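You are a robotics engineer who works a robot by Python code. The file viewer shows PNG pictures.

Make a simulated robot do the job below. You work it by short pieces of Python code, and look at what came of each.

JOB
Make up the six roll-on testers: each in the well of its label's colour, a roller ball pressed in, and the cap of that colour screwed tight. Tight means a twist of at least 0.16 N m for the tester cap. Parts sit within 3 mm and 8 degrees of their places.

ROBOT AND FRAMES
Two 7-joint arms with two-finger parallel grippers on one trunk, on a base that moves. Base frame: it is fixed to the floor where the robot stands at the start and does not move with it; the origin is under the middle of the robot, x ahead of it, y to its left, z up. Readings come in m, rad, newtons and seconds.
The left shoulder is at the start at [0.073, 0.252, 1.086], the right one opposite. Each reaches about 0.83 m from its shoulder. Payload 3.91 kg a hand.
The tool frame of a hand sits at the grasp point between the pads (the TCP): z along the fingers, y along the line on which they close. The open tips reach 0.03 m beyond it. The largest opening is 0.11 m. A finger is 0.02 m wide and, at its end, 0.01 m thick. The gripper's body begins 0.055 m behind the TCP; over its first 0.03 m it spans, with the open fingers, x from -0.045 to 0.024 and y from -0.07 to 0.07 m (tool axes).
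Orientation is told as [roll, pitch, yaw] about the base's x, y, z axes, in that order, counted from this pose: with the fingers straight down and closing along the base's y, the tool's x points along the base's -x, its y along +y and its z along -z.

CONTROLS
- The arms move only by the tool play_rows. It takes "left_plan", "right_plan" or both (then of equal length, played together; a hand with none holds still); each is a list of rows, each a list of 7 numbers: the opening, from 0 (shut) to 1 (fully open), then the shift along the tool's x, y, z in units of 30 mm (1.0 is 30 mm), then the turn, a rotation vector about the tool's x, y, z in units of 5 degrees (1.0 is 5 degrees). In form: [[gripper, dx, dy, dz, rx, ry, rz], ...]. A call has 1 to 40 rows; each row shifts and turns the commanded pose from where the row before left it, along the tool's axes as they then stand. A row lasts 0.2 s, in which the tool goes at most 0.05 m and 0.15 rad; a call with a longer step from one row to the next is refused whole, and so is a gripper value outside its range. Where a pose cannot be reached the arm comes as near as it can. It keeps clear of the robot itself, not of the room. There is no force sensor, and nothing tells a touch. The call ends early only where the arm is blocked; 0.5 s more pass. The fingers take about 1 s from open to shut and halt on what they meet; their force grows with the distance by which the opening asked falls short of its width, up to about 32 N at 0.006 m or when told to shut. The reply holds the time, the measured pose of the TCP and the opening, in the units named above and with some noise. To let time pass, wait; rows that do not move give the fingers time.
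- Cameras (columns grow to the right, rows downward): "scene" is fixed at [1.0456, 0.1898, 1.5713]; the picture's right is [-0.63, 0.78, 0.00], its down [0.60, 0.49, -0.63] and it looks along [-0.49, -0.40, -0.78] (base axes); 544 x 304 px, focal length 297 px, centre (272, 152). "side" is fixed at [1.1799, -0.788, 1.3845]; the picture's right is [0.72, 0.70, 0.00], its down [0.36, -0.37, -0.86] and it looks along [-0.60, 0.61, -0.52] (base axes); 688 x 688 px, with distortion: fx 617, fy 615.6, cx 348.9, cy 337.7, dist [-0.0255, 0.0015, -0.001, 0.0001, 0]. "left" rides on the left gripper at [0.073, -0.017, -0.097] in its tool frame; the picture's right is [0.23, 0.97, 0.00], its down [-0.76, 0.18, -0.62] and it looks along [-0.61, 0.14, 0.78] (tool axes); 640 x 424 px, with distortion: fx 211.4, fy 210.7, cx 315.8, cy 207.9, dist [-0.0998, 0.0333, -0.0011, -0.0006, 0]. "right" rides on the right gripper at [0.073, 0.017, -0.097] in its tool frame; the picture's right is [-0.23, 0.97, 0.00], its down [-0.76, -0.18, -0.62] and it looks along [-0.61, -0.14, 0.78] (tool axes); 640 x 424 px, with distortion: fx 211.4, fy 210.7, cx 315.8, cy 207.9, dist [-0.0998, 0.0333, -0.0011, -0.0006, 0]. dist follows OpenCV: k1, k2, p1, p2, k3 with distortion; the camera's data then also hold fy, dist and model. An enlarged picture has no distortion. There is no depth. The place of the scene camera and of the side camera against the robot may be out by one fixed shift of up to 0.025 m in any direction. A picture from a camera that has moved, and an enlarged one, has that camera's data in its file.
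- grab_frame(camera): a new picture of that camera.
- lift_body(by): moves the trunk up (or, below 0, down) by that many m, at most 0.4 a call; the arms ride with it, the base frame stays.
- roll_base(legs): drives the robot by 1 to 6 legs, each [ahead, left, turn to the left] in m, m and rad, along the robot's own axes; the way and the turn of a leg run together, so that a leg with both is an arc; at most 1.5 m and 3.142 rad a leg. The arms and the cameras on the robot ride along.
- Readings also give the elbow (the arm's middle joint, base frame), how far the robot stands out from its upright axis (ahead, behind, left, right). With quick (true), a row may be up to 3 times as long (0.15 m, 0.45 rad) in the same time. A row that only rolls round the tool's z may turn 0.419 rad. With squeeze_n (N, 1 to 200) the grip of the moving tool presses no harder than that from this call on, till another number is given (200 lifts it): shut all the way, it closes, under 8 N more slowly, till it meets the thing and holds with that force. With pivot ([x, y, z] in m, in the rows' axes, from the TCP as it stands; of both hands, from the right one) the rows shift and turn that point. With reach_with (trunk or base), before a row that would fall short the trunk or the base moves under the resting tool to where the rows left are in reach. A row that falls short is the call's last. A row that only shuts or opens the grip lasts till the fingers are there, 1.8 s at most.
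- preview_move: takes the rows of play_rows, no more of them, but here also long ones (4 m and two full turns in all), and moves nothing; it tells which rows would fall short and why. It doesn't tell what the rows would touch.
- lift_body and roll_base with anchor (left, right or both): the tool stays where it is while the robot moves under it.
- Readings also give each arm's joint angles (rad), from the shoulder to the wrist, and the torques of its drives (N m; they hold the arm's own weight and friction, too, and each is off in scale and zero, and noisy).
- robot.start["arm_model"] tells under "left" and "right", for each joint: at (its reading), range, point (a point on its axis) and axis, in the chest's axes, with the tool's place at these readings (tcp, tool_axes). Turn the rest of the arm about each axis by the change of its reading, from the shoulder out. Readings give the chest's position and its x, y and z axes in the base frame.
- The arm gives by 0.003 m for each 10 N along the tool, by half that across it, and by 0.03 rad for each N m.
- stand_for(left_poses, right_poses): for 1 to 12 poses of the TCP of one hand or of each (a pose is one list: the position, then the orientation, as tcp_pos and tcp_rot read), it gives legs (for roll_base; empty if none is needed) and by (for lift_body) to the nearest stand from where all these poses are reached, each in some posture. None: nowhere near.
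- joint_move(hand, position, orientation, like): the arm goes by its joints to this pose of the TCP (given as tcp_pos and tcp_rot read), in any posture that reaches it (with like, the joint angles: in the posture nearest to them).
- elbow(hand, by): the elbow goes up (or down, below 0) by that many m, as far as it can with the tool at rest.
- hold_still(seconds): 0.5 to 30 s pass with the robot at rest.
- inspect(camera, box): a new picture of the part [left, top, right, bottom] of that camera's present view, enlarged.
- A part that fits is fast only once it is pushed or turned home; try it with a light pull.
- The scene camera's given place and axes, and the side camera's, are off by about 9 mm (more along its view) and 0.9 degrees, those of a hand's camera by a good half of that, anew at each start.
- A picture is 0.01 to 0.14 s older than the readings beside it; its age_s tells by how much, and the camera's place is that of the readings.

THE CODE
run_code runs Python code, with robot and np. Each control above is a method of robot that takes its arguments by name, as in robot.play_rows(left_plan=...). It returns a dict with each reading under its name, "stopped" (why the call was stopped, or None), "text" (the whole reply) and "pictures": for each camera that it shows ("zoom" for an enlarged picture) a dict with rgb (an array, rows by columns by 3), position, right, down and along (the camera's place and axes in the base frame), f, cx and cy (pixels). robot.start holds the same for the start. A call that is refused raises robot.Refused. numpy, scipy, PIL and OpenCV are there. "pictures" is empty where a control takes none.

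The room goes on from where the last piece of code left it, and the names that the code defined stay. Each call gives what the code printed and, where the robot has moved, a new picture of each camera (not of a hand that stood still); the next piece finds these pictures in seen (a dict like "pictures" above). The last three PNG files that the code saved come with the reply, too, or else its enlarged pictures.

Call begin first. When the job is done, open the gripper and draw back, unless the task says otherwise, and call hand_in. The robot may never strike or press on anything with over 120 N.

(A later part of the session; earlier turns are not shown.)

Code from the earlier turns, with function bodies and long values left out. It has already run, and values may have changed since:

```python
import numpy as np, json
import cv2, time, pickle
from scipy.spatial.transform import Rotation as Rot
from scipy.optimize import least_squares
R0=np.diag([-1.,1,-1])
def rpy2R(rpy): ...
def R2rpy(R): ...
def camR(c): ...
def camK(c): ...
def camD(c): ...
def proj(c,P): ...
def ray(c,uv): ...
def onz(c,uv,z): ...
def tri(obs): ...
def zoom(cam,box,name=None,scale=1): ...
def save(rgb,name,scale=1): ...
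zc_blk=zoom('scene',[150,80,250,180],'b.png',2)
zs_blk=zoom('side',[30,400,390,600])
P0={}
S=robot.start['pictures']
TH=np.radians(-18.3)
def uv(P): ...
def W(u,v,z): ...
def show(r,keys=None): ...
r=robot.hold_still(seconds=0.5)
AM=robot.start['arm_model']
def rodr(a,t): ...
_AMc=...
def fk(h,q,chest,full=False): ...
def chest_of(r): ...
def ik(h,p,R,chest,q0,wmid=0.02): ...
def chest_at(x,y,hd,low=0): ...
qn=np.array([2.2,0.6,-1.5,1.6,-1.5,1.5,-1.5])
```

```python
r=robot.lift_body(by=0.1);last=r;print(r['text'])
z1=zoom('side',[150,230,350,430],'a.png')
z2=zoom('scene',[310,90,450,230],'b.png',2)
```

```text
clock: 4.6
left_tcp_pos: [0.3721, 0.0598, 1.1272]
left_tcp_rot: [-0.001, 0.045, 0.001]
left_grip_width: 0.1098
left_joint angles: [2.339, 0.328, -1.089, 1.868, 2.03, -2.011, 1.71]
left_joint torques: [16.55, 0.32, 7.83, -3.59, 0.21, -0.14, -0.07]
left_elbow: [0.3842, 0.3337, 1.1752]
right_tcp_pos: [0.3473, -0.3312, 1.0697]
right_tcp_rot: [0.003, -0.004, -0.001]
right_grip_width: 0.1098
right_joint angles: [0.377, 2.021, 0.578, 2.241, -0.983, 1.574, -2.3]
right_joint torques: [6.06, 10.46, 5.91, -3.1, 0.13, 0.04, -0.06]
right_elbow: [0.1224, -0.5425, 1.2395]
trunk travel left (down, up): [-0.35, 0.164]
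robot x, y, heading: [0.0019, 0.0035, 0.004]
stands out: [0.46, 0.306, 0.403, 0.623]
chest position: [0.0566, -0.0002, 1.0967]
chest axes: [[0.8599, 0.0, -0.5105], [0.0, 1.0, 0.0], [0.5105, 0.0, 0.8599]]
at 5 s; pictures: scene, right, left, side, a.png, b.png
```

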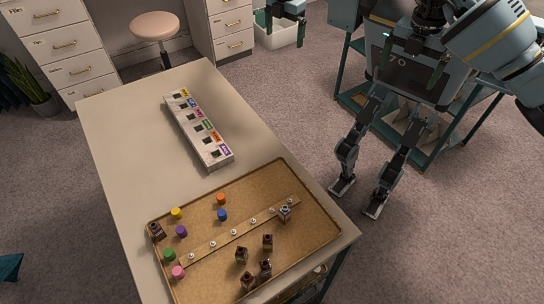

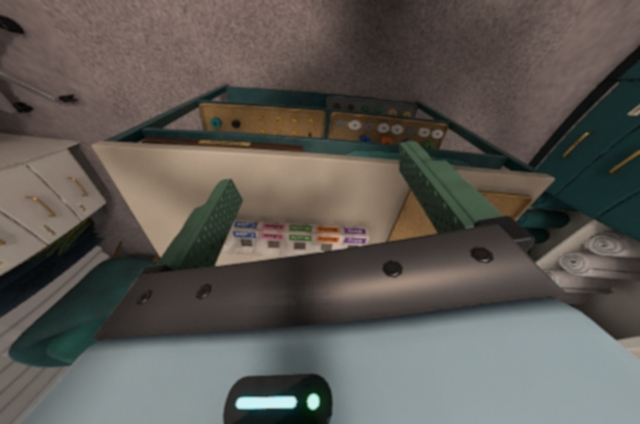

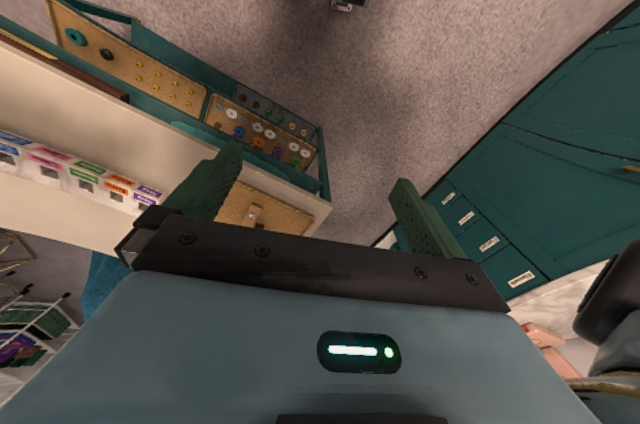

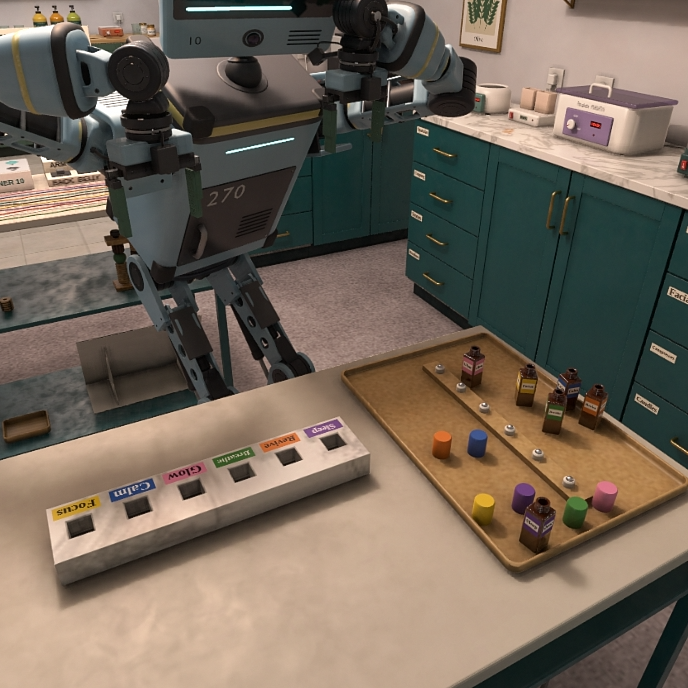

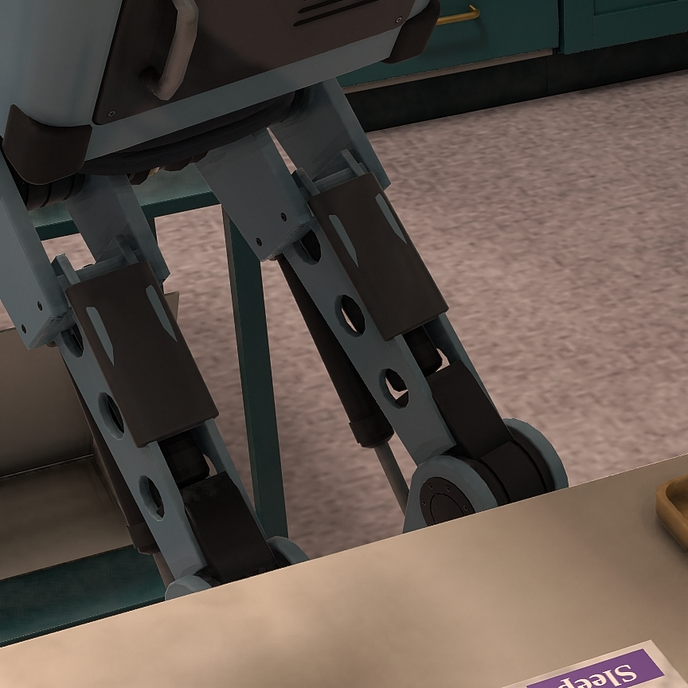

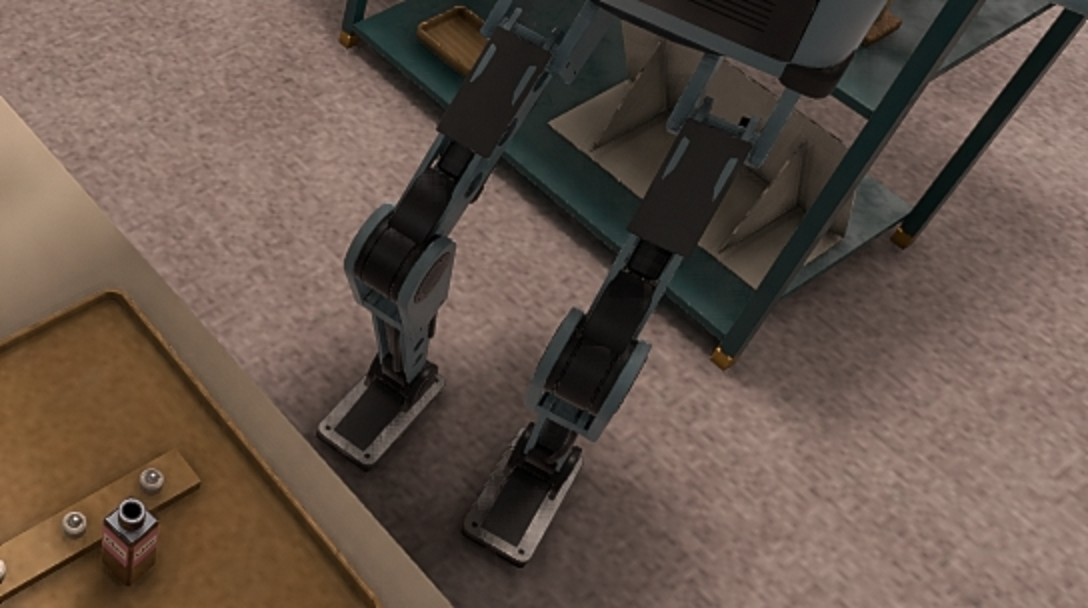

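```python
def ony(c,uv_,y):
    d=ray(c,uv_); return c['position']+d*(y-c['position'][1])/d[1]
for y in (0.05,0.065,0.08): print(ony(z1,(445,510),y),ony(z2,(433/2,275/2),-y))
print(tri([(z1,(490,470)),(z2,(590/2,360/2))]))
print([onz(z2,np.array(p)/2,0.02) for p in [(316,432),(368,467),(463,525),(522,565)]])
z3=zoom('right',[80,60,580,280],'a.png',1.5)
```

```text
[0.1068 0.05   0.4426] [ 0.1592 -0.05    0.5242]
[0.0876 0.065  0.4257] [ 0.1038 -0.065   0.4587]
[0.0684 0.08   0.4088] [ 0.0483 -0.08    0.3932]
(array([0.0819, 0.1179, 0.4357]), [4.009775142198619e-05, 4.0097751422153727e-05])
[array([ 0.0859, -0.1534,  0.02  ]), array([ 0.0886, -0.0676,  0.02  ]), array([0.0855, 0.0765, 0.02  ]), array([0.0889, 0.1642, 0.02  ])]
at 5 s; pictures: a.png
```

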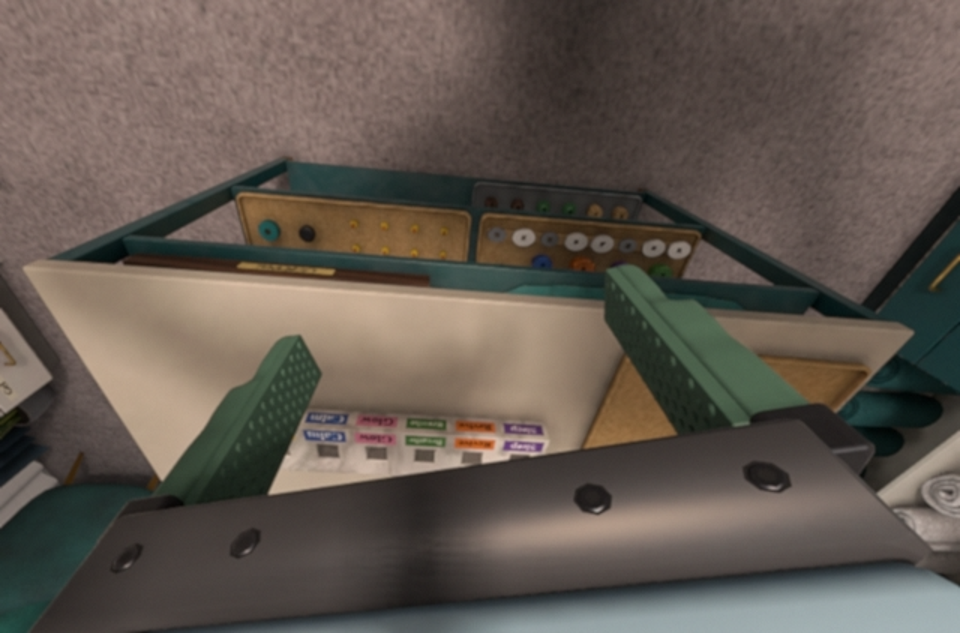

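```python
c=seen['right'] if 'right' in seen else None
c=robot.grab_frame(camera='right')['pictures']['right']
print([uv(onz(c,p,0.772)) for p in [(95,145),(555,177),(300,160)]])
ch=chest_of(last)
pL=np.array([0.28,0.45,1.02]);qL,e=ik('left',pL,rpy2R([0,0,0.6]),ch,np.array(last['left_joint angles']),0.3);print(qL,e,fk('left',qL,ch,True)[2][3])
pR=np.array([0.45,-0.27,1.02]);qR,e=ik('right',pR,rpy2R([0,0,TH]),ch,qn,0.3);print(qR,e,fk('right',qR,ch,True)[2][3])
```

```text
[array([ 0.552 , -0.6495,  0.772 ]), array([0.537 , 0.3613, 0.772 ]), array([ 0.5544, -0.2276,  0.772 ])]
[ 1.2862  2.1004 -0.5484  2.3194  2.0308 -1.5045  1.0062] 0.004072020446751424 [-0.0129  0.5469  1.2171]
[ 2.4137  0.9915 -1.5587  2.0017 -1.3028  1.7428 -1.7875] 0.003107604819063539 [ 0.2712 -0.5143  1.1496]
at 5 s; pictures: none, as the robot has not moved
```

```python
GR={'left':1.0,'right':1.0}
LOG=[]
def upd(r):
    global last
    last=r;LOG.append({k:v for k,v in r.items() if k not in('pictures','text')})
    if r.get('stopped'): print('STOPPED',r['stopped'])
    return r
def pose(h='right',r=None):
    r=r or last; return np.array(r[h+'_tcp_pos']),rpy2R(r[h+'_tcp_rot'])
def mkrows(p,R,p1,R1,g,step=0.03,rstep=0.12,ease=True,nmin=1):
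    d=p1-p;rv=Rot.from_matrix(R.T@R1).as_rotvec()
    n=max(nmin,int(np.ceil(max(np.linalg.norm(d)/step,np.linalg.norm(rv)/rstep)-1e-9)))
    w=np.ones(n)
    if ease and n>=3: w=np.r_[0.3,0.7,np.ones(n-1),0.7,0.3]
    s=np.r_[0,np.cumsum(w)/w.sum()];rows=[]
    for a,b in zip(s[:-1],s[1:]):
        Ra=R@Rot.from_rotvec(rv*a).as_matrix()
        rows.append([float(g),*map(float,Ra.T@d*(b-a)/0.03),*map(float,rv*(b-a)/np.radians(5))])
    return rows
def play(rows,h='right',**kw):
    for i in range(0,len(rows),40):
        r=upd(robot.play_rows(**{h+'_plan':rows[i:i+40]},**kw))
        if r.get('stopped'): print(r['text']);break
    GR[h]=rows[-1][0]
    return r
def st(h='right'):
    p=np.array(last[h+'_tcp_pos']);print(h,'uv',uv(p),'rpy',np.round(np.degrees(last[h+'_tcp_rot']),2),'w',last[h+'_grip_width'],'q',last[h+'_joint angles'])
p,R=pose('left')
rows=mkrows(p,R,np.array([0.33,0.44,1.03]),rpy2R([0,0,0.5]),1.0)
print(robot.preview_move(left_plan=rows)['text'])
r=play(rows,'left');print(r['text'])
```

```text
every row is in reach
clock: 8.5
left_tcp_pos: [0.3289, 0.4412, 1.0314]
left_tcp_rot: [-0.005, 0.002, 0.5]
left_grip_width: 0.1098
left_joint angles: [2.278, 1.613, -1.262, 2.194, 1.862, -1.957, 1.14]
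left_joint torques: [5.88, -1.79, 7.19, -2.28, 0.1, 0.02, -0.1]
left_elbow: [0.0869, 0.5827, 1.0941]
right_tcp_pos: [0.3467, -0.3307, 1.0705]
right_tcp_rot: [-0.001, 0.0, 0.001]
right_grip_width: 0.1098
right_joint angles: [0.377, 2.03, 0.583, 2.238, -0.976, 1.58, -2.3]
right_joint torques: [5.14, 10.94, 5.41, -2.68, 0.0, -0.07, -0.05]
right_elbow: [0.1234, -0.546, 1.239]
left joints allow a turn about the tool's z of: [4.014, -1.745]
trunk travel left (down, up): [-0.35, 0.164]
robot x, y, heading: [0.0019, 0.0035, 0.004]
stands out: [0.399, 0.306, 0.653, 0.622]
chest position: [0.0559, 0.0007, 1.0959]
chest axes: [[0.8592, 0.0, -0.5116], [0.0, 1.0, 0.0], [0.5116, 0.0, 0.8592]]
at 8 s; pictures: scene, left, side
```

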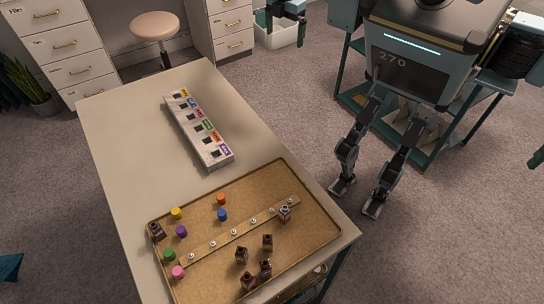

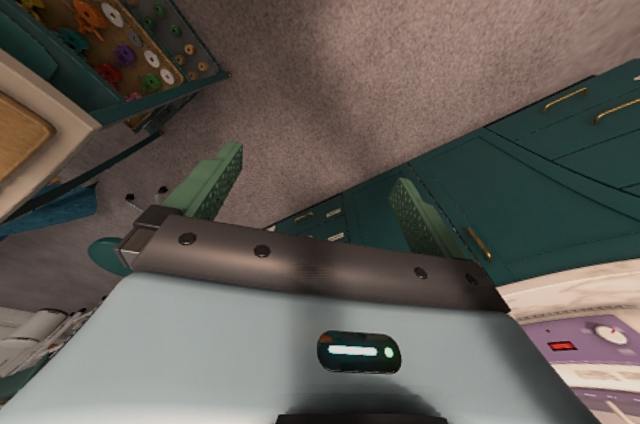

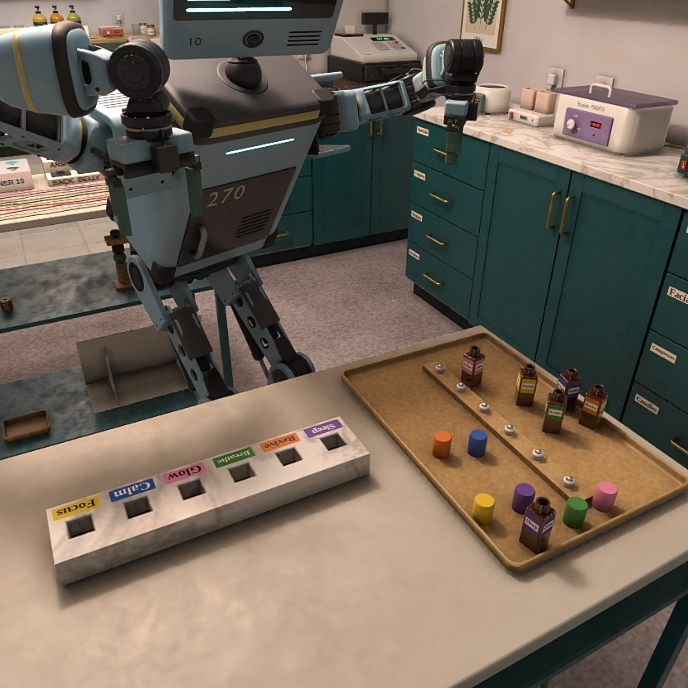

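```python
r=upd(robot.joint_move(hand='right',position=[0.43,-0.27,1.06],orientation=[0,0,0.0],like=[float(x) for x in qR]));print(r['text'])
```

```text
clock: 14.0
left_tcp_pos: [0.3288, 0.4409, 1.0314]
left_tcp_rot: [-0.003, 0.002, 0.5]
left_grip_width: 0.1098
left_joint angles: [2.529, 1.609, -1.506, 2.194, 1.861, -1.969, 1.145]
left_joint torques: [6.42, -5.8, 6.82, -2.75, 0.1, 0.02, -0.14]
left_elbow: [0.0866, 0.5872, 1.0928]
right_tcp_pos: [0.429, -0.2697, 1.059]
right_tcp_rot: [0.001, 0.001, -0.001]
right_grip_width: 0.1098
right_joint angles: [2.59, 0.998, -1.632, 2.016, -1.182, 1.763, -2.093]
right_joint torques: [9.46, -3.66, 6.93, -2.02, -0.02, 0.02, -0.08]
right_elbow: [0.2567, -0.515, 1.179]
trunk travel left (down, up): [-0.35, 0.164]
robot x, y, heading: [0.0019, 0.0035, 0.004]
stands out: [0.48, 0.306, 0.652, 0.583]
chest position: [0.0559, 0.0007, 1.0955]
chest axes: [[0.859, 0.0, -0.512], [0.0, 1.0, 0.0], [0.512, 0.0, 0.859]]
at 14 s; pictures: scene, right, side
```

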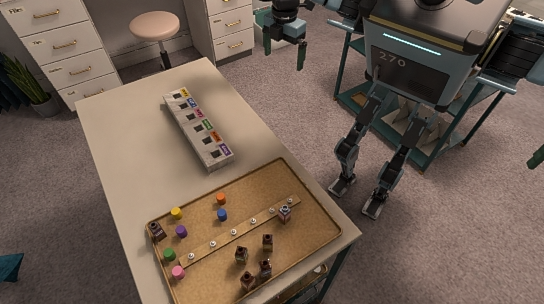

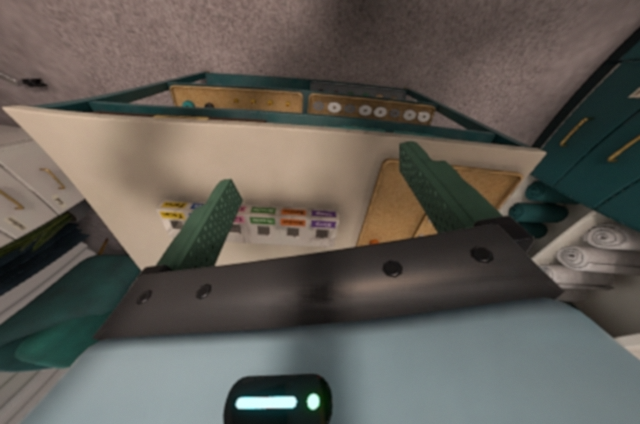

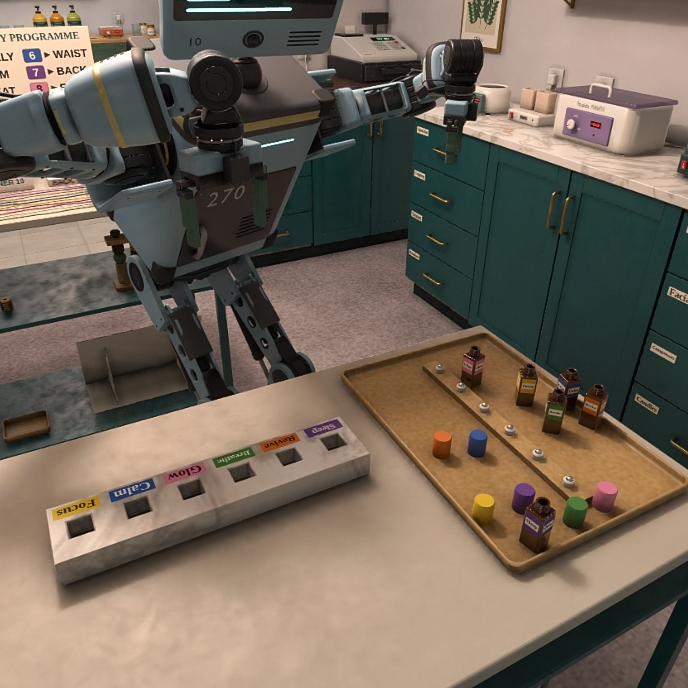

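```python
cab=[onz(S['side'],p,0.0) for p in [(410,292),(465,325)]]+[onz(S['side'],p,0.9) for p in [(411,112),(687,205)]]
print(cab)
if min(c[1] for c in cab)>0.8:
    r=upd(robot.roll_base(legs=[[0.30,0.025,0.0],[0,0,0.06]]));print(r['text'])
```

```text
[array([-0.5064,  1.3809,  0.    ]), array([-0.1203,  1.2989,  0.    ]), array([-0.3921,  1.1761,  0.9   ]), array([0.7725, 0.7906, 0.9   ])]
at 14 s; pictures: none, as the robot has not moved
```

```python
r=upd(robot.roll_base(legs=[[0.30,0.025,0.0],[0,0,0.06]]));print(r['text'])
```

```text
STOPPED stopped in leg 1: the robot was blocked (the scanner: something stands in the base's way); the commanded pose is now the measured one
clock: 20.5
left_tcp_pos: [0.6112, 0.4642, 1.0311]
left_tcp_rot: [-0.003, 0.002, 0.5]
left_grip_width: 0.1098
left_joint angles: [2.529, 1.609, -1.506, 2.194, 1.859, -1.969, 1.145]
left_joint torques: [6.45, -5.54, 7.27, -2.71, 0.11, -0.05, -0.1]
left_elbow: [0.3698, 0.6122, 1.0915]
right_tcp_pos: [0.7112, -0.2474, 1.0592]
right_tcp_rot: [0.0, -0.001, -0.003]
right_grip_width: 0.1098
right_joint angles: [2.59, 0.997, -1.632, 2.014, -1.183, 1.766, -2.091]
right_joint torques: [9.72, -4.17, 6.64, -1.65, 0.07, 0.01, -0.09]
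right_elbow: [0.538, -0.4909, 1.1804]
trunk travel left (down, up): [-0.349, 0.165]
robot x, y, heading: [0.2861, 0.0265, -0.002]
stands out: [0.481, 0.306, 0.652, 0.583]
chest position: [0.3376, 0.0236, 1.0956]
chest axes: [[0.859, 0.0, -0.5119], [0.0, 1.0, 0.0], [0.5119, 0.0, 0.859]]
stopped in leg 1: the robot was blocked (the scanner: something stands in the base's way); the commanded pose is now the measured one
at 20 s; pictures: scene, right, left, side
```

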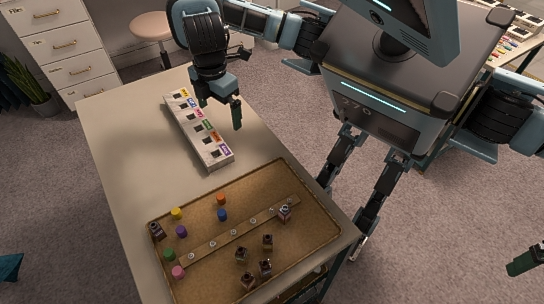

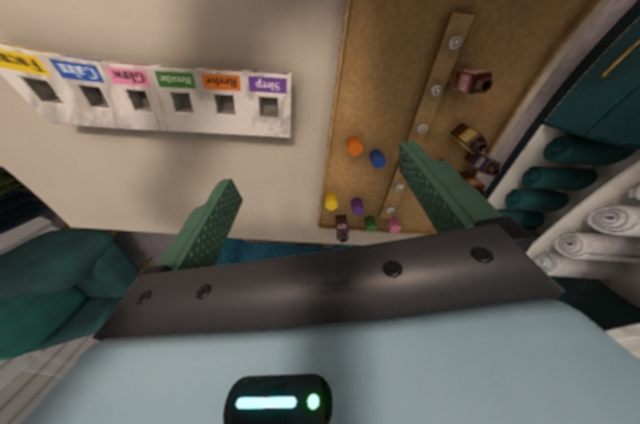

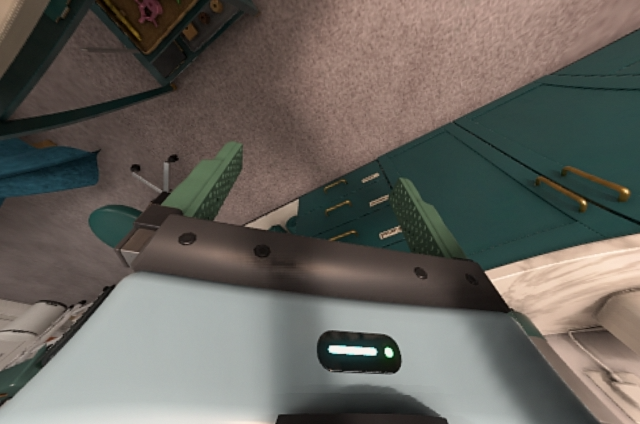

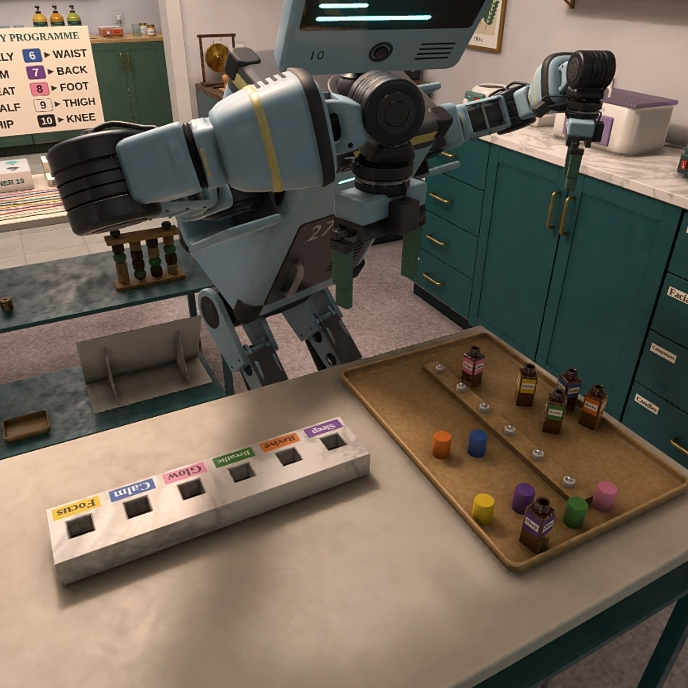

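```python
r=upd(robot.roll_base(legs=[[-0.025,-0.015,0.0],[0,0,0.30]]));print(r['text'])
ch=chest_of(last);print(uv(ch[0]+ch[1]@np.array([.02,-.252,0])))
```

```text
clock: 22.5
left_tcp_pos: [0.4382, 0.5271, 1.0318]
left_tcp_rot: [-0.002, 0.001, 0.808]
left_grip_width: 0.1098
left_joint angles: [2.529, 1.609, -1.506, 2.194, 1.859, -1.969, 1.145]
left_joint torques: [5.96, -5.85, 7.11, -2.74, 0.1, -0.09, -0.11]
left_elbow: [0.1664, 0.5943, 1.0952]
right_tcp_pos: [0.748, -0.1196, 1.0589]
right_tcp_rot: [-0.001, 0.0, 0.302]
right_grip_width: 0.1098
right_joint angles: [2.59, 0.997, -1.632, 2.014, -1.183, 1.766, -2.091]
right_joint torques: [9.88, -3.74, 6.74, -1.61, 0.06, -0.03, -0.08]
right_elbow: [0.6557, -0.4061, 1.1813]
trunk travel left (down, up): [-0.349, 0.165]
robot x, y, heading: [0.2554, 0.0106, 0.305]
stands out: [0.481, 0.307, 0.652, 0.583]
chest position: [0.3102, 0.0256, 1.0957]
chest axes: [[0.8194, 0.258, -0.5118], [-0.3003, 0.9538, -0.0001], [0.4882, 0.1538, 0.8591]]
[ 0.4477 -0.0727  1.0855]
at 23 s; pictures: scene, right, left, side
```

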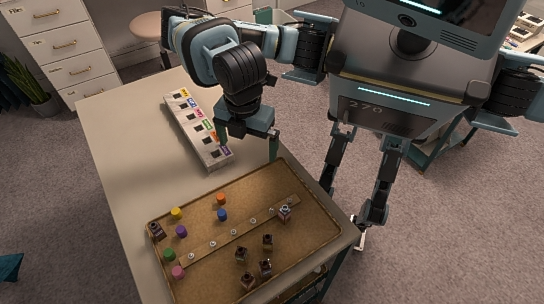

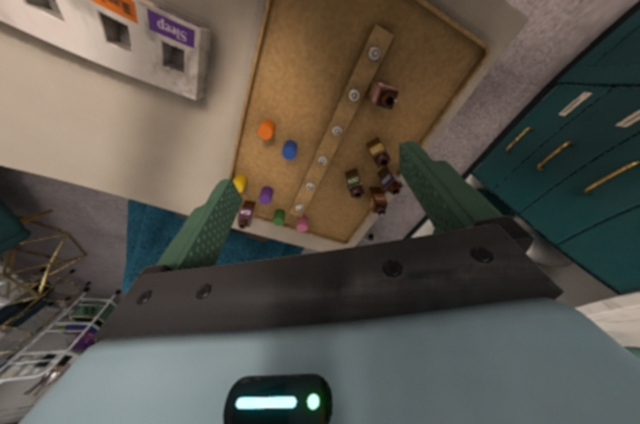

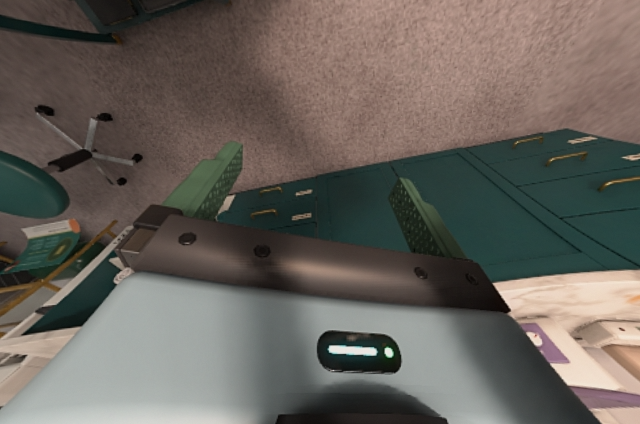

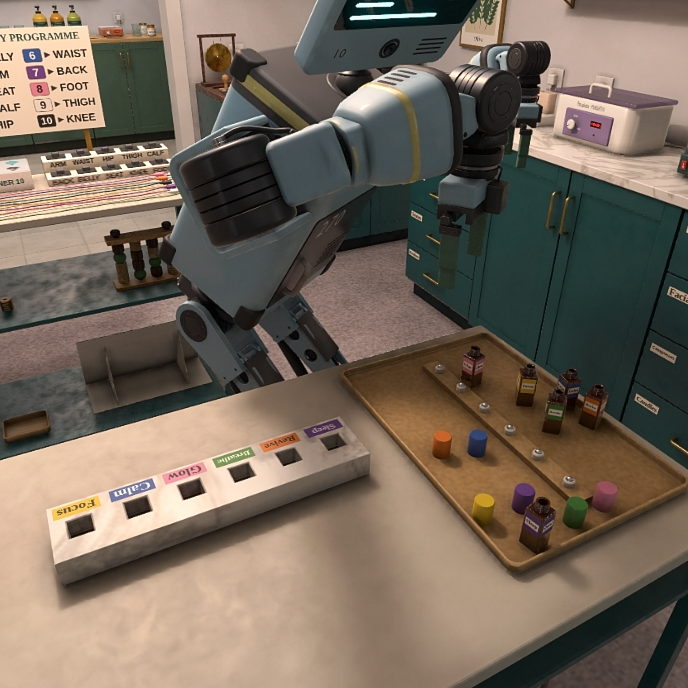

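```python
def Rdown(yaw_t,tilt=(0,0)):
    # yaw_t in degrees relative to the table frame
    return Rot.from_euler('z',TH+np.radians(yaw_t)).as_matrix()@Rot.from_euler('xy',np.radians(tilt)).as_matrix()@R0
def goto(p1,R1=None,g=None,step=0.04,rstep=0.13,h='right',check=True,**kw):
    p,R=pose(h)
    if R1 is None: R1=R
    if g is None: g=GR[h]
    rows=mkrows(p,R,np.array(p1,float),R1,g,step,rstep)
    if check and len(rows)>2:
        t=robot.preview_move(**{h+'_plan':rows[:40]})['text']
        if not t.startswith('every row'): print('PREVIEW',t);raise RuntimeError('preview')
    return play(rows,h,**kw)
r=goto(W(0.80,-0.16,0.95),Rdown(0));print(r['text']);st()
g=robot.grab_frame(camera='right');print(g.keys(),g['text'])
z=zoom('right',[160,30,480,242],'a.png',1.5);print({a:b for a,b in z.items() if a!='rgb'})
```

```text
clock: 25.2
left_tcp_pos: [0.4382, 0.5272, 1.0316]
left_tcp_rot: [-0.002, 0.001, 0.808]
left_grip_width: 0.1098
left_joint angles: [2.524, 1.611, -1.504, 2.196, 1.857, -1.965, 1.145]
left_joint torques: [6.38, -5.61, 7.18, -2.81, 0.12, -0.08, -0.12]
left_elbow: [0.1631, 0.5941, 1.0956]
right_tcp_pos: [0.7098, -0.4023, 0.952]
right_tcp_rot: [0.0, -0.001, -0.316]
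right_grip_width: 0.1098
right_joint angles: [2.464, 1.85, -1.67, 2.114, -1.529, 1.833, -2.246]
right_joint torques: [2.22, -5.89, 7.16, 0.45, 0.02, 0.05, -0.05]
right_elbow: [0.4445, -0.5399, 1.0616]
right joints allow a turn about the tool's z of: [5.236, -0.698]
trunk travel left (down, up): [-0.349, 0.165]
robot x, y, heading: [0.2554, 0.0106, 0.305]
stands out: [0.384, 0.306, 0.652, 0.64]
chest position: [0.3112, 0.0251, 1.0958]
chest axes: [[0.8197, 0.2585, -0.5111], [-0.3008, 0.9537, -0.0001], [0.4875, 0.1538, 0.8595]]
right uv [ 0.8002 -0.1591  0.952 ] rpy [  0.    -0.06 -18.11] w 0.1098 q [2.464, 1.85, -1.67, 2.114, -1.529, 1.833, -2.246]
dict_keys(['stopped', 'text', 'taken', 'pictures']) taken
{'position': array([ 0.6468, -0.365 ,  1.0492]), 'right': array([ 0.5182,  0.8552, -0.0027]), 'down': array([ 0.6697, -0.4038,  0.6233]), 'along': array([ 0.532 , -0.3248, -0.7819]), 'f': 390.2, 'cx': 310.7, 'cy': 355.1, 'age_s': 0.036}
at 25 s; pictures: scene, right, side, a.png
```

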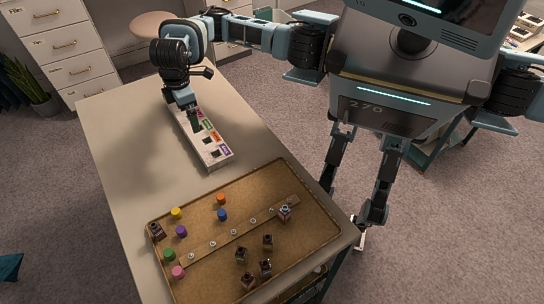

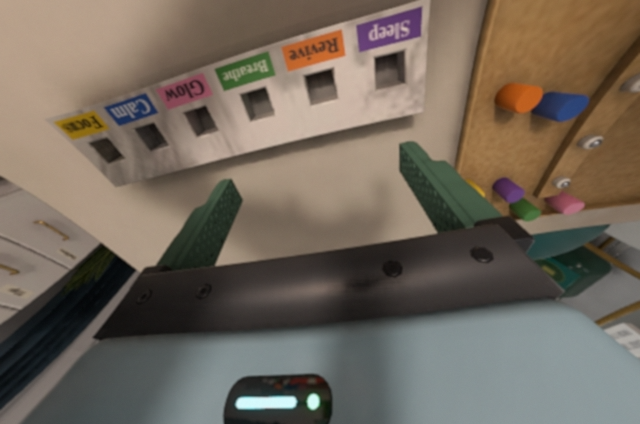

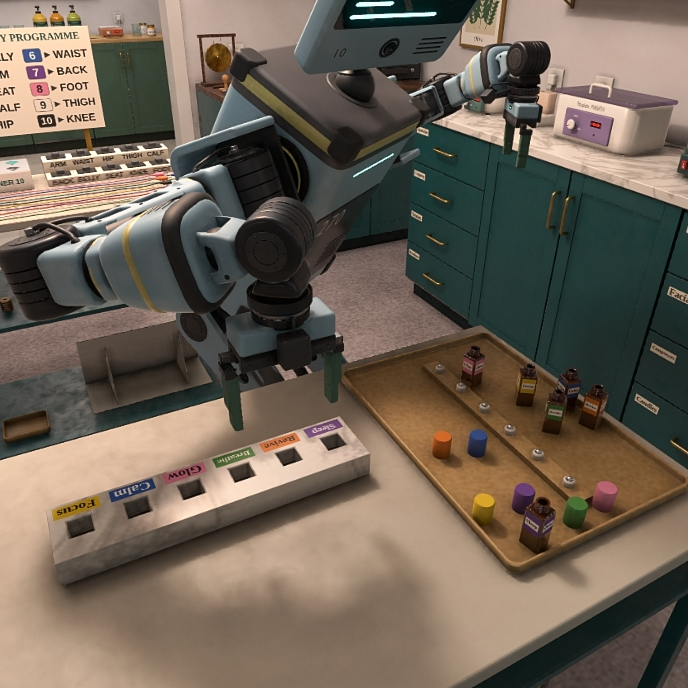

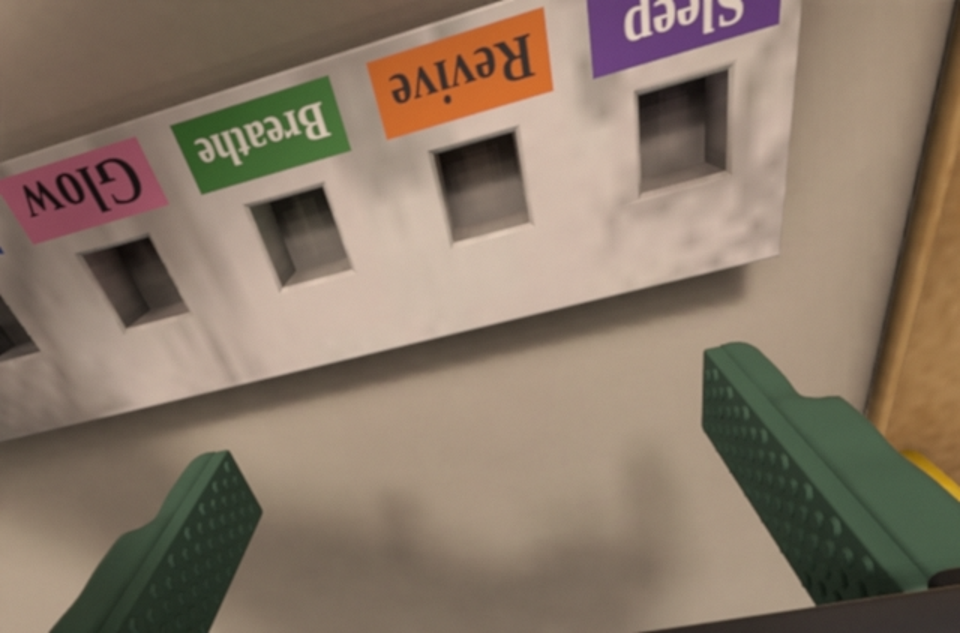

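```python
from scipy.ndimage import map_coordinates, gaussian_filter
COLS=['yellow','blue','pink','green','orange','purple']
SZ={'right':(640,424),'left':(640,424),'side':(688,688),'scene':(544,304)}
def grab(cam): return robot.grab_frame(camera=cam)['pictures'][cam]
def zoom_at(cam,Ps,base=None,margin=1.3,maxz=6,name=None,scale=1):
    base=base or (S[cam] if cam in('side','scene') else grab(cam))
    q=proj(base,Ps);lo=q.min(0);hi=q.max(0);c=(lo+hi)/2;w,h=SZ[cam]
    s=max((hi[0]-lo[0])*margin/w,(hi[1]-lo[1])*margin/h,1/maxz);s=min(s,1)
    hw=np.array([w,h])*s/2;c=np.clip(c,hw,np.array([w,h])-hw)
    z=zoom(cam,np.round(np.r_[c-hw,c+hw]),name,scale);z['cam']=cam;return z
def lin(rgb): return (rgb.astype(np.float32)/255)**2.2
def edge_pts(img,a,b,rng=5,n=24,trim=0.12):
    # sub-pixel edge between a and b: where the colour is half way between both sides
    a=np.array(a,float);b=np.array(b,float);t=(b-a)/np.linalg.norm(b-a);nn=np.array([-t[1],t[0]])
    ss=np.arange(-rng,rng+.01,0.25);out=[]
    for f in np.linspace(trim,1-trim,n):
        p=a+(b-a)*f;prof=0
        for o in(-1,0,1):
            xy=p+t*o+ss[:,None]*nn
            prof=prof+np.stack([map_coordinates(img[...,k],[xy[:,1],xy[:,0]],order=1,mode='nearest') for k in range(img.shape[2])],1)/3
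        d=prof[-4:].mean(0)-prof[:4].mean(0)
        if np.linalg.norm(d)<1e-6: continue
        y=prof@d/np.linalg.norm(d);gr=np.gradient(gaussian_filter(y,3));i=np.argmax(gr)
        if i<2 or i>len(ss)-3: continue
        den=gr[i-1]-2*gr[i]+gr[i+1];o=0.5*(gr[i-1]-gr[i+1])/den if den!=0 else 0
        out.append(p+nn*(ss[i]+o*0.25))
    return np.array(out)
def fitline(p):
    for _ in range(3):
        c=p.mean(0);n=np.linalg.svd(p-c)[2][1];e=(p-c)@n;s=max(np.median(np.abs(e))*3,0.15);p=p[np.abs(e)<s]
    return np.r_[n,-n@c],len(p),e.std()
def refine_quad(img,q,rng=5):
    for it in range(2):
        L=[];ok=[]
        for i in range(4):
            p=edge_pts(img,q[i],q[(i+1)%4],rng)
            if len(p)<12: return None
            l,n,s=fitline(p);L.append(l);ok.append(s)
        q=np.array([(lambda x:x[:2]/x[2])(np.cross(L[i-1],L[i])) for i in range(4)])
    return q,max(ok)
def find_label(z,Q):
    pq=proj(z,Q);rgb=z['rgb'];h,w=rgb.shape[:2]
    f=rgb.astype(np.float32)+1;chrom=f/f.sum(2,keepdims=True);chrom=cv2.GaussianBlur(chrom,(0,0),1.0)
    m=np.zeros((h,w),np.uint8);cv2.fillConvexPoly(m,pq.astype(np.int32),1)
    if m.sum()<200: return None
    d0=np.linalg.norm(chrom-np.array([.385,.325,.29]),axis=2)
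    sel=(m>0)&(d0>0.05)
    if sel.sum()<50: return None
    col=np.median(chrom[sel],0);dd=np.linalg.norm(chrom-col,axis=2);mask=(dd<0.45*np.linalg.norm(col-np.array([.385,.325,.29]))).astype(np.uint8)
    n,lab=cv2.connectedComponents(mask);cnt=np.bincount(lab[m>0],minlength=n);cnt[0]=0;mk=(lab==cnt.argmax()).astype(np.uint8)
    hull=cv2.convexHull(cv2.findNonZero(mk));per=cv2.arcLength(hull,True)
    for e in np.linspace(0.01,0.08,15):
        ap=cv2.approxPolyDP(hull,e*per,True)
        if len(ap)==4: break
    else: return None
    ap=ap.reshape(4,2).astype(float)
    if ap.min()<4 or ap[:,0].max()>w-5 or ap[:,1].max()>h-5: return None
    ap0=ap-ap.mean(0)+pq.mean(0);idx=[np.argmin(np.linalg.norm(ap0-p,axis=1)) for p in pq]
    if len(set(idx))<4: return None
    res=refine_quad(rgb.astype(np.float32),ap[idx],4)
    if res is None or res[1]>0.5: return None
    q=res[0]
    if abs(cv2.contourArea(q.astype(np.float32))/cv2.contourArea(pq.astype(np.float32))-1)>0.35: return None
    return q
print(uv(onz(z,np.array([368,64])/1.5,0.817)),uv(onz(z,np.array([544,8])/1.5,0.817)),uv(onz(z,np.array([553,90])/1.5,0.817)),uv(onz(z,np.array([388,138])/1.5,0.817)))
print([uv(onz(z,np.array(p)/1.5,0.817)) for p in [(428,151),(519,125),(534,224),(452,246)]])
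print([uv(onz(zs_blk,np.array(p),0.817)) for p in [(441,234),(508,213),(518,231),(450,252)]])
print([uv(onz(zc_blk,np.array(p)/2,0.817)) for p in [(604,319),(633,307),(677,369),(645,381)]])
t=time.time();[zoom('right',[160,30,480,242]) for _ in range(3)];print((time.time()-t)/3)
for _ in range(4): 
    c=zoom('right',[160,30,480,242]);print(c['position'],c['along'])
```

```text
[ 0.7213 -0.1736  0.817 ] [ 0.7206 -0.1186  0.817 ] [ 0.7405 -0.1186  0.817 ] [ 0.7409 -0.1733  0.817 ]
[array([ 0.7473, -0.1614,  0.817 ]), array([ 0.7471, -0.1306,  0.817 ]), array([ 0.777 , -0.1303,  0.817 ]), array([ 0.7774, -0.1605,  0.817 ])]
[array([ 0.7296, -0.1849,  0.817 ]), array([ 0.7305, -0.132 ,  0.817 ]), array([ 0.7526, -0.1335,  0.817 ]), array([ 0.751, -0.186,  0.817])]
[array([ 0.7373, -0.1938,  0.817 ]), array([ 0.7194, -0.1934,  0.817 ]), array([ 0.7194, -0.1377,  0.817 ]), array([ 0.7382, -0.1393,  0.817 ])]
0.7972155412038168
[ 0.6468 -0.365   1.0492] [ 0.532  -0.3248 -0.7819]
[ 0.6468 -0.365   1.0492] [ 0.532  -0.3248 -0.7819]
[ 0.6468 -0.365   1.0492] [ 0.532  -0.3248 -0.7819]
[ 0.6468 -0.365   1.0492] [ 0.532  -0.3248 -0.7819]
at 25 s; pictures: 042_zoom.png, 043_zoom.png, 044_zoom.png
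```

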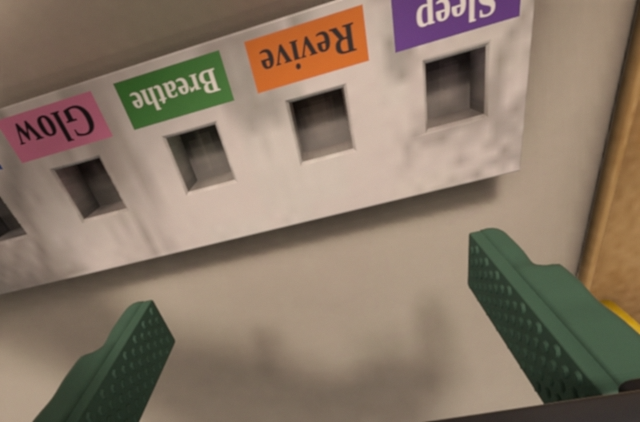

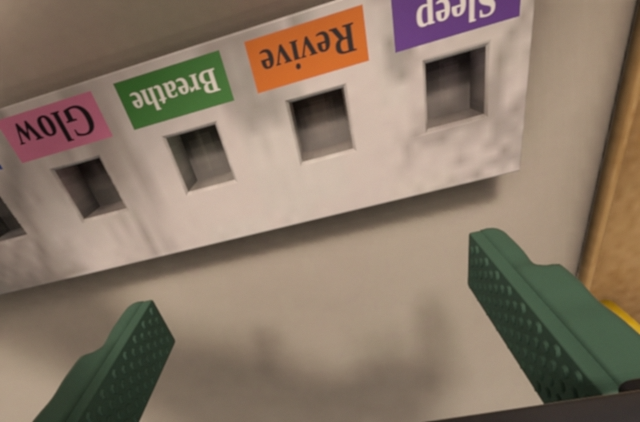

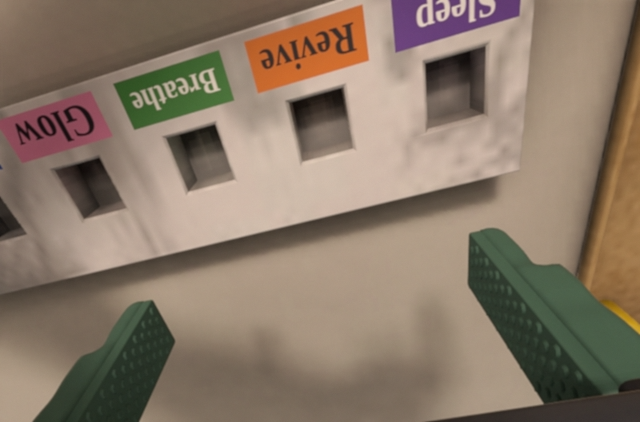

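```python
def camK(c): return np.array([[c['f'],0,c['cx']-0.5],[0,c.get('fy',c['f']),c['cy']-0.5],[0,0,1.]])
def labelQ(i,off=(0,0)):
    vc=-0.146+(i-4)*0.0675+off[1];uc=0.731+off[0]
    return np.array([W(uc+a,vc+b,0.817) for a,b in [(-.01,-.0275),(-.01,.0275),(.01,.0275),(.01,-.0275)]])
OBS=[]   # (view id, cam, camera dict, point id, uv)
VIEWS={}
def strip(z): return {k:v for k,v in z.items() if k!='rgb'}
def visible_hand(base,Q):
    Qc=(Q-base['position'])@camR(base).T
    if Qc[:,2].min()<0.03 or np.abs(Qc[:,:2]/Qc[:,2:]).max()>1.6: return False
    q=proj(base,Q)
    if q[:,0].min()<25 or q[:,0].max()>615 or q[:,1].min()<12: return False
    poly=np.array([(0,0),(640,0),(640,260),(535,222),(450,160),(400,135),(395,175),(430,230),(222,258),(247,200),(232,172),(205,195),(150,262),(0,300)],np.float32)
    return all(cv2.pointPolygonTest(poly,(float(a),float(b)),False)>0 for a,b in np.r_[q,(q+np.roll(q,1,0))/2])
def collect_labels():
    vid=len(VIEWS);base=grab('right');VIEWS[vid]=dict(cam=strip(base),pose=pose(),q=last['right_joint angles']);n=[]
    for i in range(6):
        Q=labelQ(i)
        if not visible_hand(base,Q): continue
        z=zoom_at('right',Q,base,margin=1.7)
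        q=find_label(z,Q)
        if q is None: n.append((i,'x'));continue
        for k in range(4): OBS.append((vid,'right',strip(z),f'L{i}_{k}',q[k]))
        n.append(i)
    return n
for k in range(3):
    upd(robot.hold_still(seconds=0.5));c=grab('right');p,R=pose();print(p,c['position'],R.T@(c['position']-p),(camR(c)@R)[2])
print(collect_labels())
for (u_,v_,z_,yw,tl) in [(0.76,-0.25,0.92,-20,(0,0)),(0.73,-0.38,0.92,-45,(0,0)),(0.73,-0.36,0.93,-90,(0,0))]:
    goto(W(u_,v_,z_),Rdown(yw,tl));upd(robot.hold_still(seconds=0.5));st();print(collect_labels())
```

```text
[ 0.7093 -0.4022  0.9521] [ 0.6479 -0.364   1.0503] [ 0.0701  0.017  -0.0983] [-0.6066 -0.1437  0.7819]
[ 0.7093 -0.4021  0.9522] [ 0.6479 -0.364   1.0503] [ 0.0701  0.0169 -0.0982] [-0.6066 -0.1435  0.782 ]
[ 0.7094 -0.4021  0.9522] [ 0.6479 -0.3639  1.0503] [ 0.0702  0.017  -0.0982] [-0.6066 -0.1434  0.7819]
[0, 1, 2, 3, 4]
right uv [ 0.759  -0.2501  0.9174] rpy [  0.17   0.06 -38.33] w 0.1098 q [2.208, 2.15, -1.543, 2.143, -1.555, 1.691, -2.175]
[0, 2, 3]
right uv [ 0.7302 -0.3798  0.9193] rpy [  0.17   0.17 -63.37] w 0.1098 q [2.22, 2.353, -1.513, 1.911, -1.597, 1.724, -2.176]
[0, 1]
right uv [ 0.7307 -0.3599  0.9329] rpy [  -0.11   -0.46 -108.4 ] w 0.1098 q [2.103, 2.346, -1.454, 1.972, -1.531, 1.677, -1.316]
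[0, 1]
at 34 s; pictures: scene, right, side, 069_zoom.png, 074_zoom.png, 075_zoom.png
```

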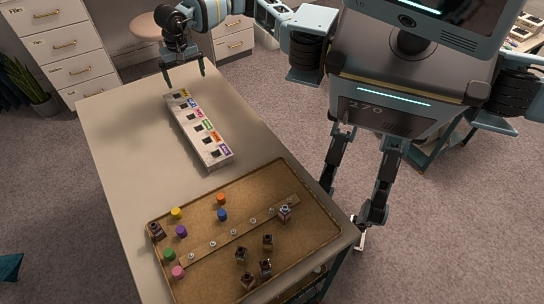

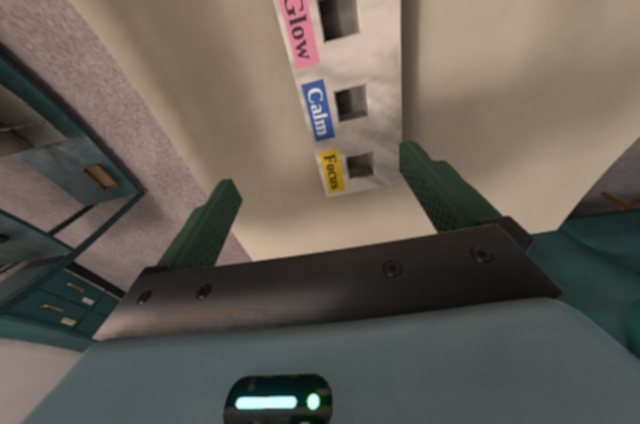

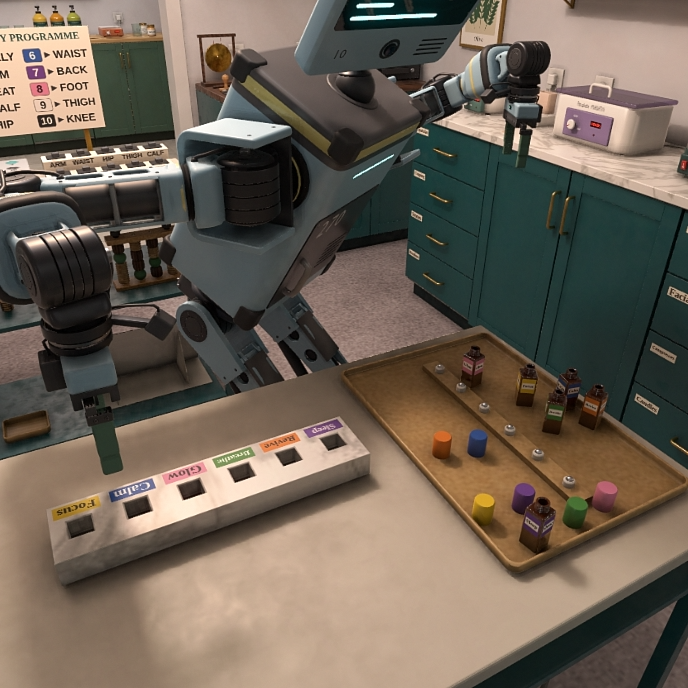

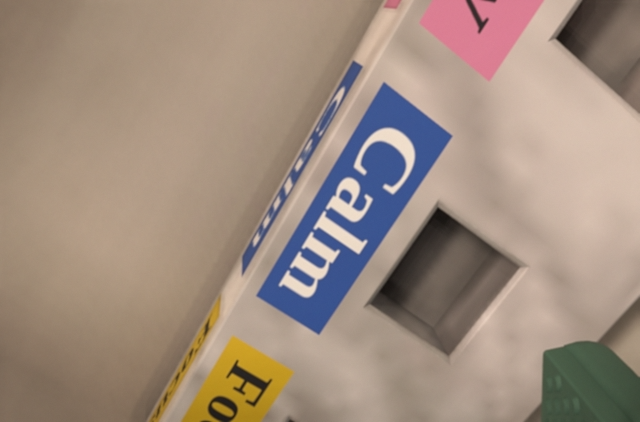

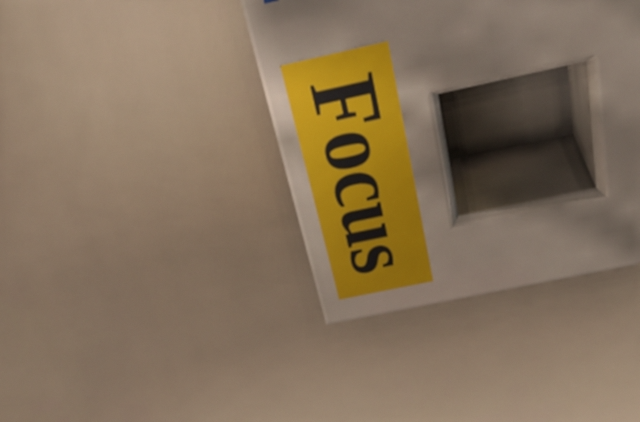

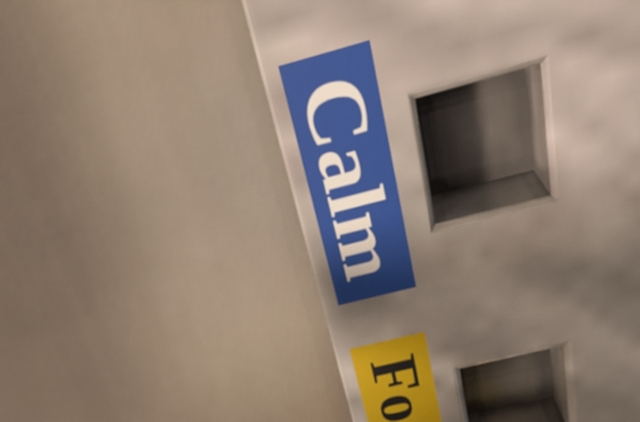

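```python
CMD={'right':pose('right')}
HIST=[]
def apply_rows(p,R,rows):
    for r_ in rows:
        p=p+R@(np.array(r_[1:4])*0.03);R=R@Rot.from_rotvec(np.array(r_[4:7])*np.radians(5)).as_matrix()
    return p,R
def play(rows,h='right',**kw):
    for i in range(0,len(rows),40):
        r=upd(robot.play_rows(**{h+'_plan':rows[i:i+40]},**kw))
        GR[h]=rows[i:i+40][-1][0]
        if r.get('stopped') or 'commanded pose' in r['text']:
            print(r['text']);CMD[h]=pose(h);HIST.clear();raise RuntimeError('stopped')
        CMD[h]=apply_rows(*CMD[h],rows[i:i+40])
    if h=='right': HIST.append((CMD[h],pose(h)))
    return r
def goto(p1,R1=None,g=None,step=0.04,rstep=0.13,h='right',check=True,**kw):
    p,R=CMD[h]
    if R1 is None: R1=R
    if g is None: g=GR[h]
    rows=mkrows(p,R,np.array(p1,float),R1,g,step,rstep)
    if check and len(rows)>2:
        t=robot.preview_move(**{h+'_plan':rows[:40]})['text']
        if not t.startswith('every row'): print('PREVIEW',t);raise RuntimeError('preview')
    return play(rows,h,**kw)
def err():
    p,R=pose();pc,Rc=CMD['right'];return np.round(uv(p-pc)*1000,1),np.round(uv(Rot.from_matrix(R@Rc.T).as_rotvec())*1000,1)
def view(u_,v_,z_,yw,tl=(0,0)):
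    goto(W(u_,v_,z_),Rdown(yw,tl));upd(robot.hold_still(seconds=0.5));n=collect_labels();VIEWS[len(VIEWS)-1]['cmd']=CMD['right'];print(err(),last['right_joint angles'],n)
for a in [(0.735,-0.33,0.95,-135,(0,0)),(0.71,-0.28,0.96,-180,(0,0)),(0.70,-0.25,0.95,-215,(0,0)),(0.73,-0.24,0.98,-260,(0,0)),(0.72,-0.20,0.93,-180,(-12,0)),(0.72,-0.18,0.92,-170,(0,12)),(0.73,-0.2,0.96,-120,(0,0)),(0.74,-0.2,1.0,-90,(0,0)),(0.74,-0.17,0.93,-60,(12,0)),(0.74,-0.15,0.90,-10,(0,0))]:
    view(*a)
```

```text
(array([ 0.3,  0.2, -1.2]), array([ 5. ,  2.1, -0.4])) [2.08, 2.313, -1.396, 2.026, -1.48, 1.702, -0.44] [0, 1, 2, 3]
(array([-0.6, -0.9, -1.7]), array([3. , 0. , 0.8])) [2.037, 2.339, -1.321, 2.215, -1.41, 1.695, 0.515] [0, 1, 2, 3, 4, 5]
(array([-0.4, -0.6, -0.8]), array([ 1.3, -3.4,  2.7])) [1.998, 2.334, -1.328, 2.314, -1.405, 1.632, 1.229] [2, 3]
(array([ 0.9, -1. , -1.7]), array([ 2.1, -0.6,  3.1])) [1.923, 2.225, -1.206, 2.224, -1.347, 1.672, 2.047] [2, 3, 4, 5]
(array([-0.4,  0.8, -1.7]), array([0.6, 2. , 1.8])) [2.126, 2.243, -1.482, 2.286, -1.347, 1.527, 0.67] [1, 2, 3, 4, 5]
(array([ 0.1, -0.7, -2.3]), array([ 5.4, -2.6,  5.3])) [2.112, 2.243, -1.51, 2.498, -1.656, 1.45, 0.709] [0, 1, 3, 4, 5]
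(array([ 0.8,  0.5, -1.7]), array([5.8, 0.1, 3.8])) [2.073, 2.124, -1.314, 2.302, -1.401, 1.721, -0.232] [1, 2, 3, 4]
(array([ 0.3, -1.2, -0.4]), array([ 5. , -1. ,  4.2])) [1.894, 2.103, -1.079, 2.227, -1.292, 1.738, -0.773] [1, 2, 3, 4]
(array([ 0.2,  0. , -1.1]), array([5.1, 1.2, 0.6])) [1.984, 2.183, -1.4, 2.41, -1.536, 1.367, -1.232] [2, 3, 4]
(array([-0.6,  0.4, -1.3]), array([ 2.6, -2.5, -0.1])) [1.88, 1.998, -1.381, 2.354, -1.518, 1.484, -1.979] [0, 1, 4, 5]
at 62 s; pictures: scene, right, side, 155_zoom.png, 156_zoom.png, 157_zoom.png
```

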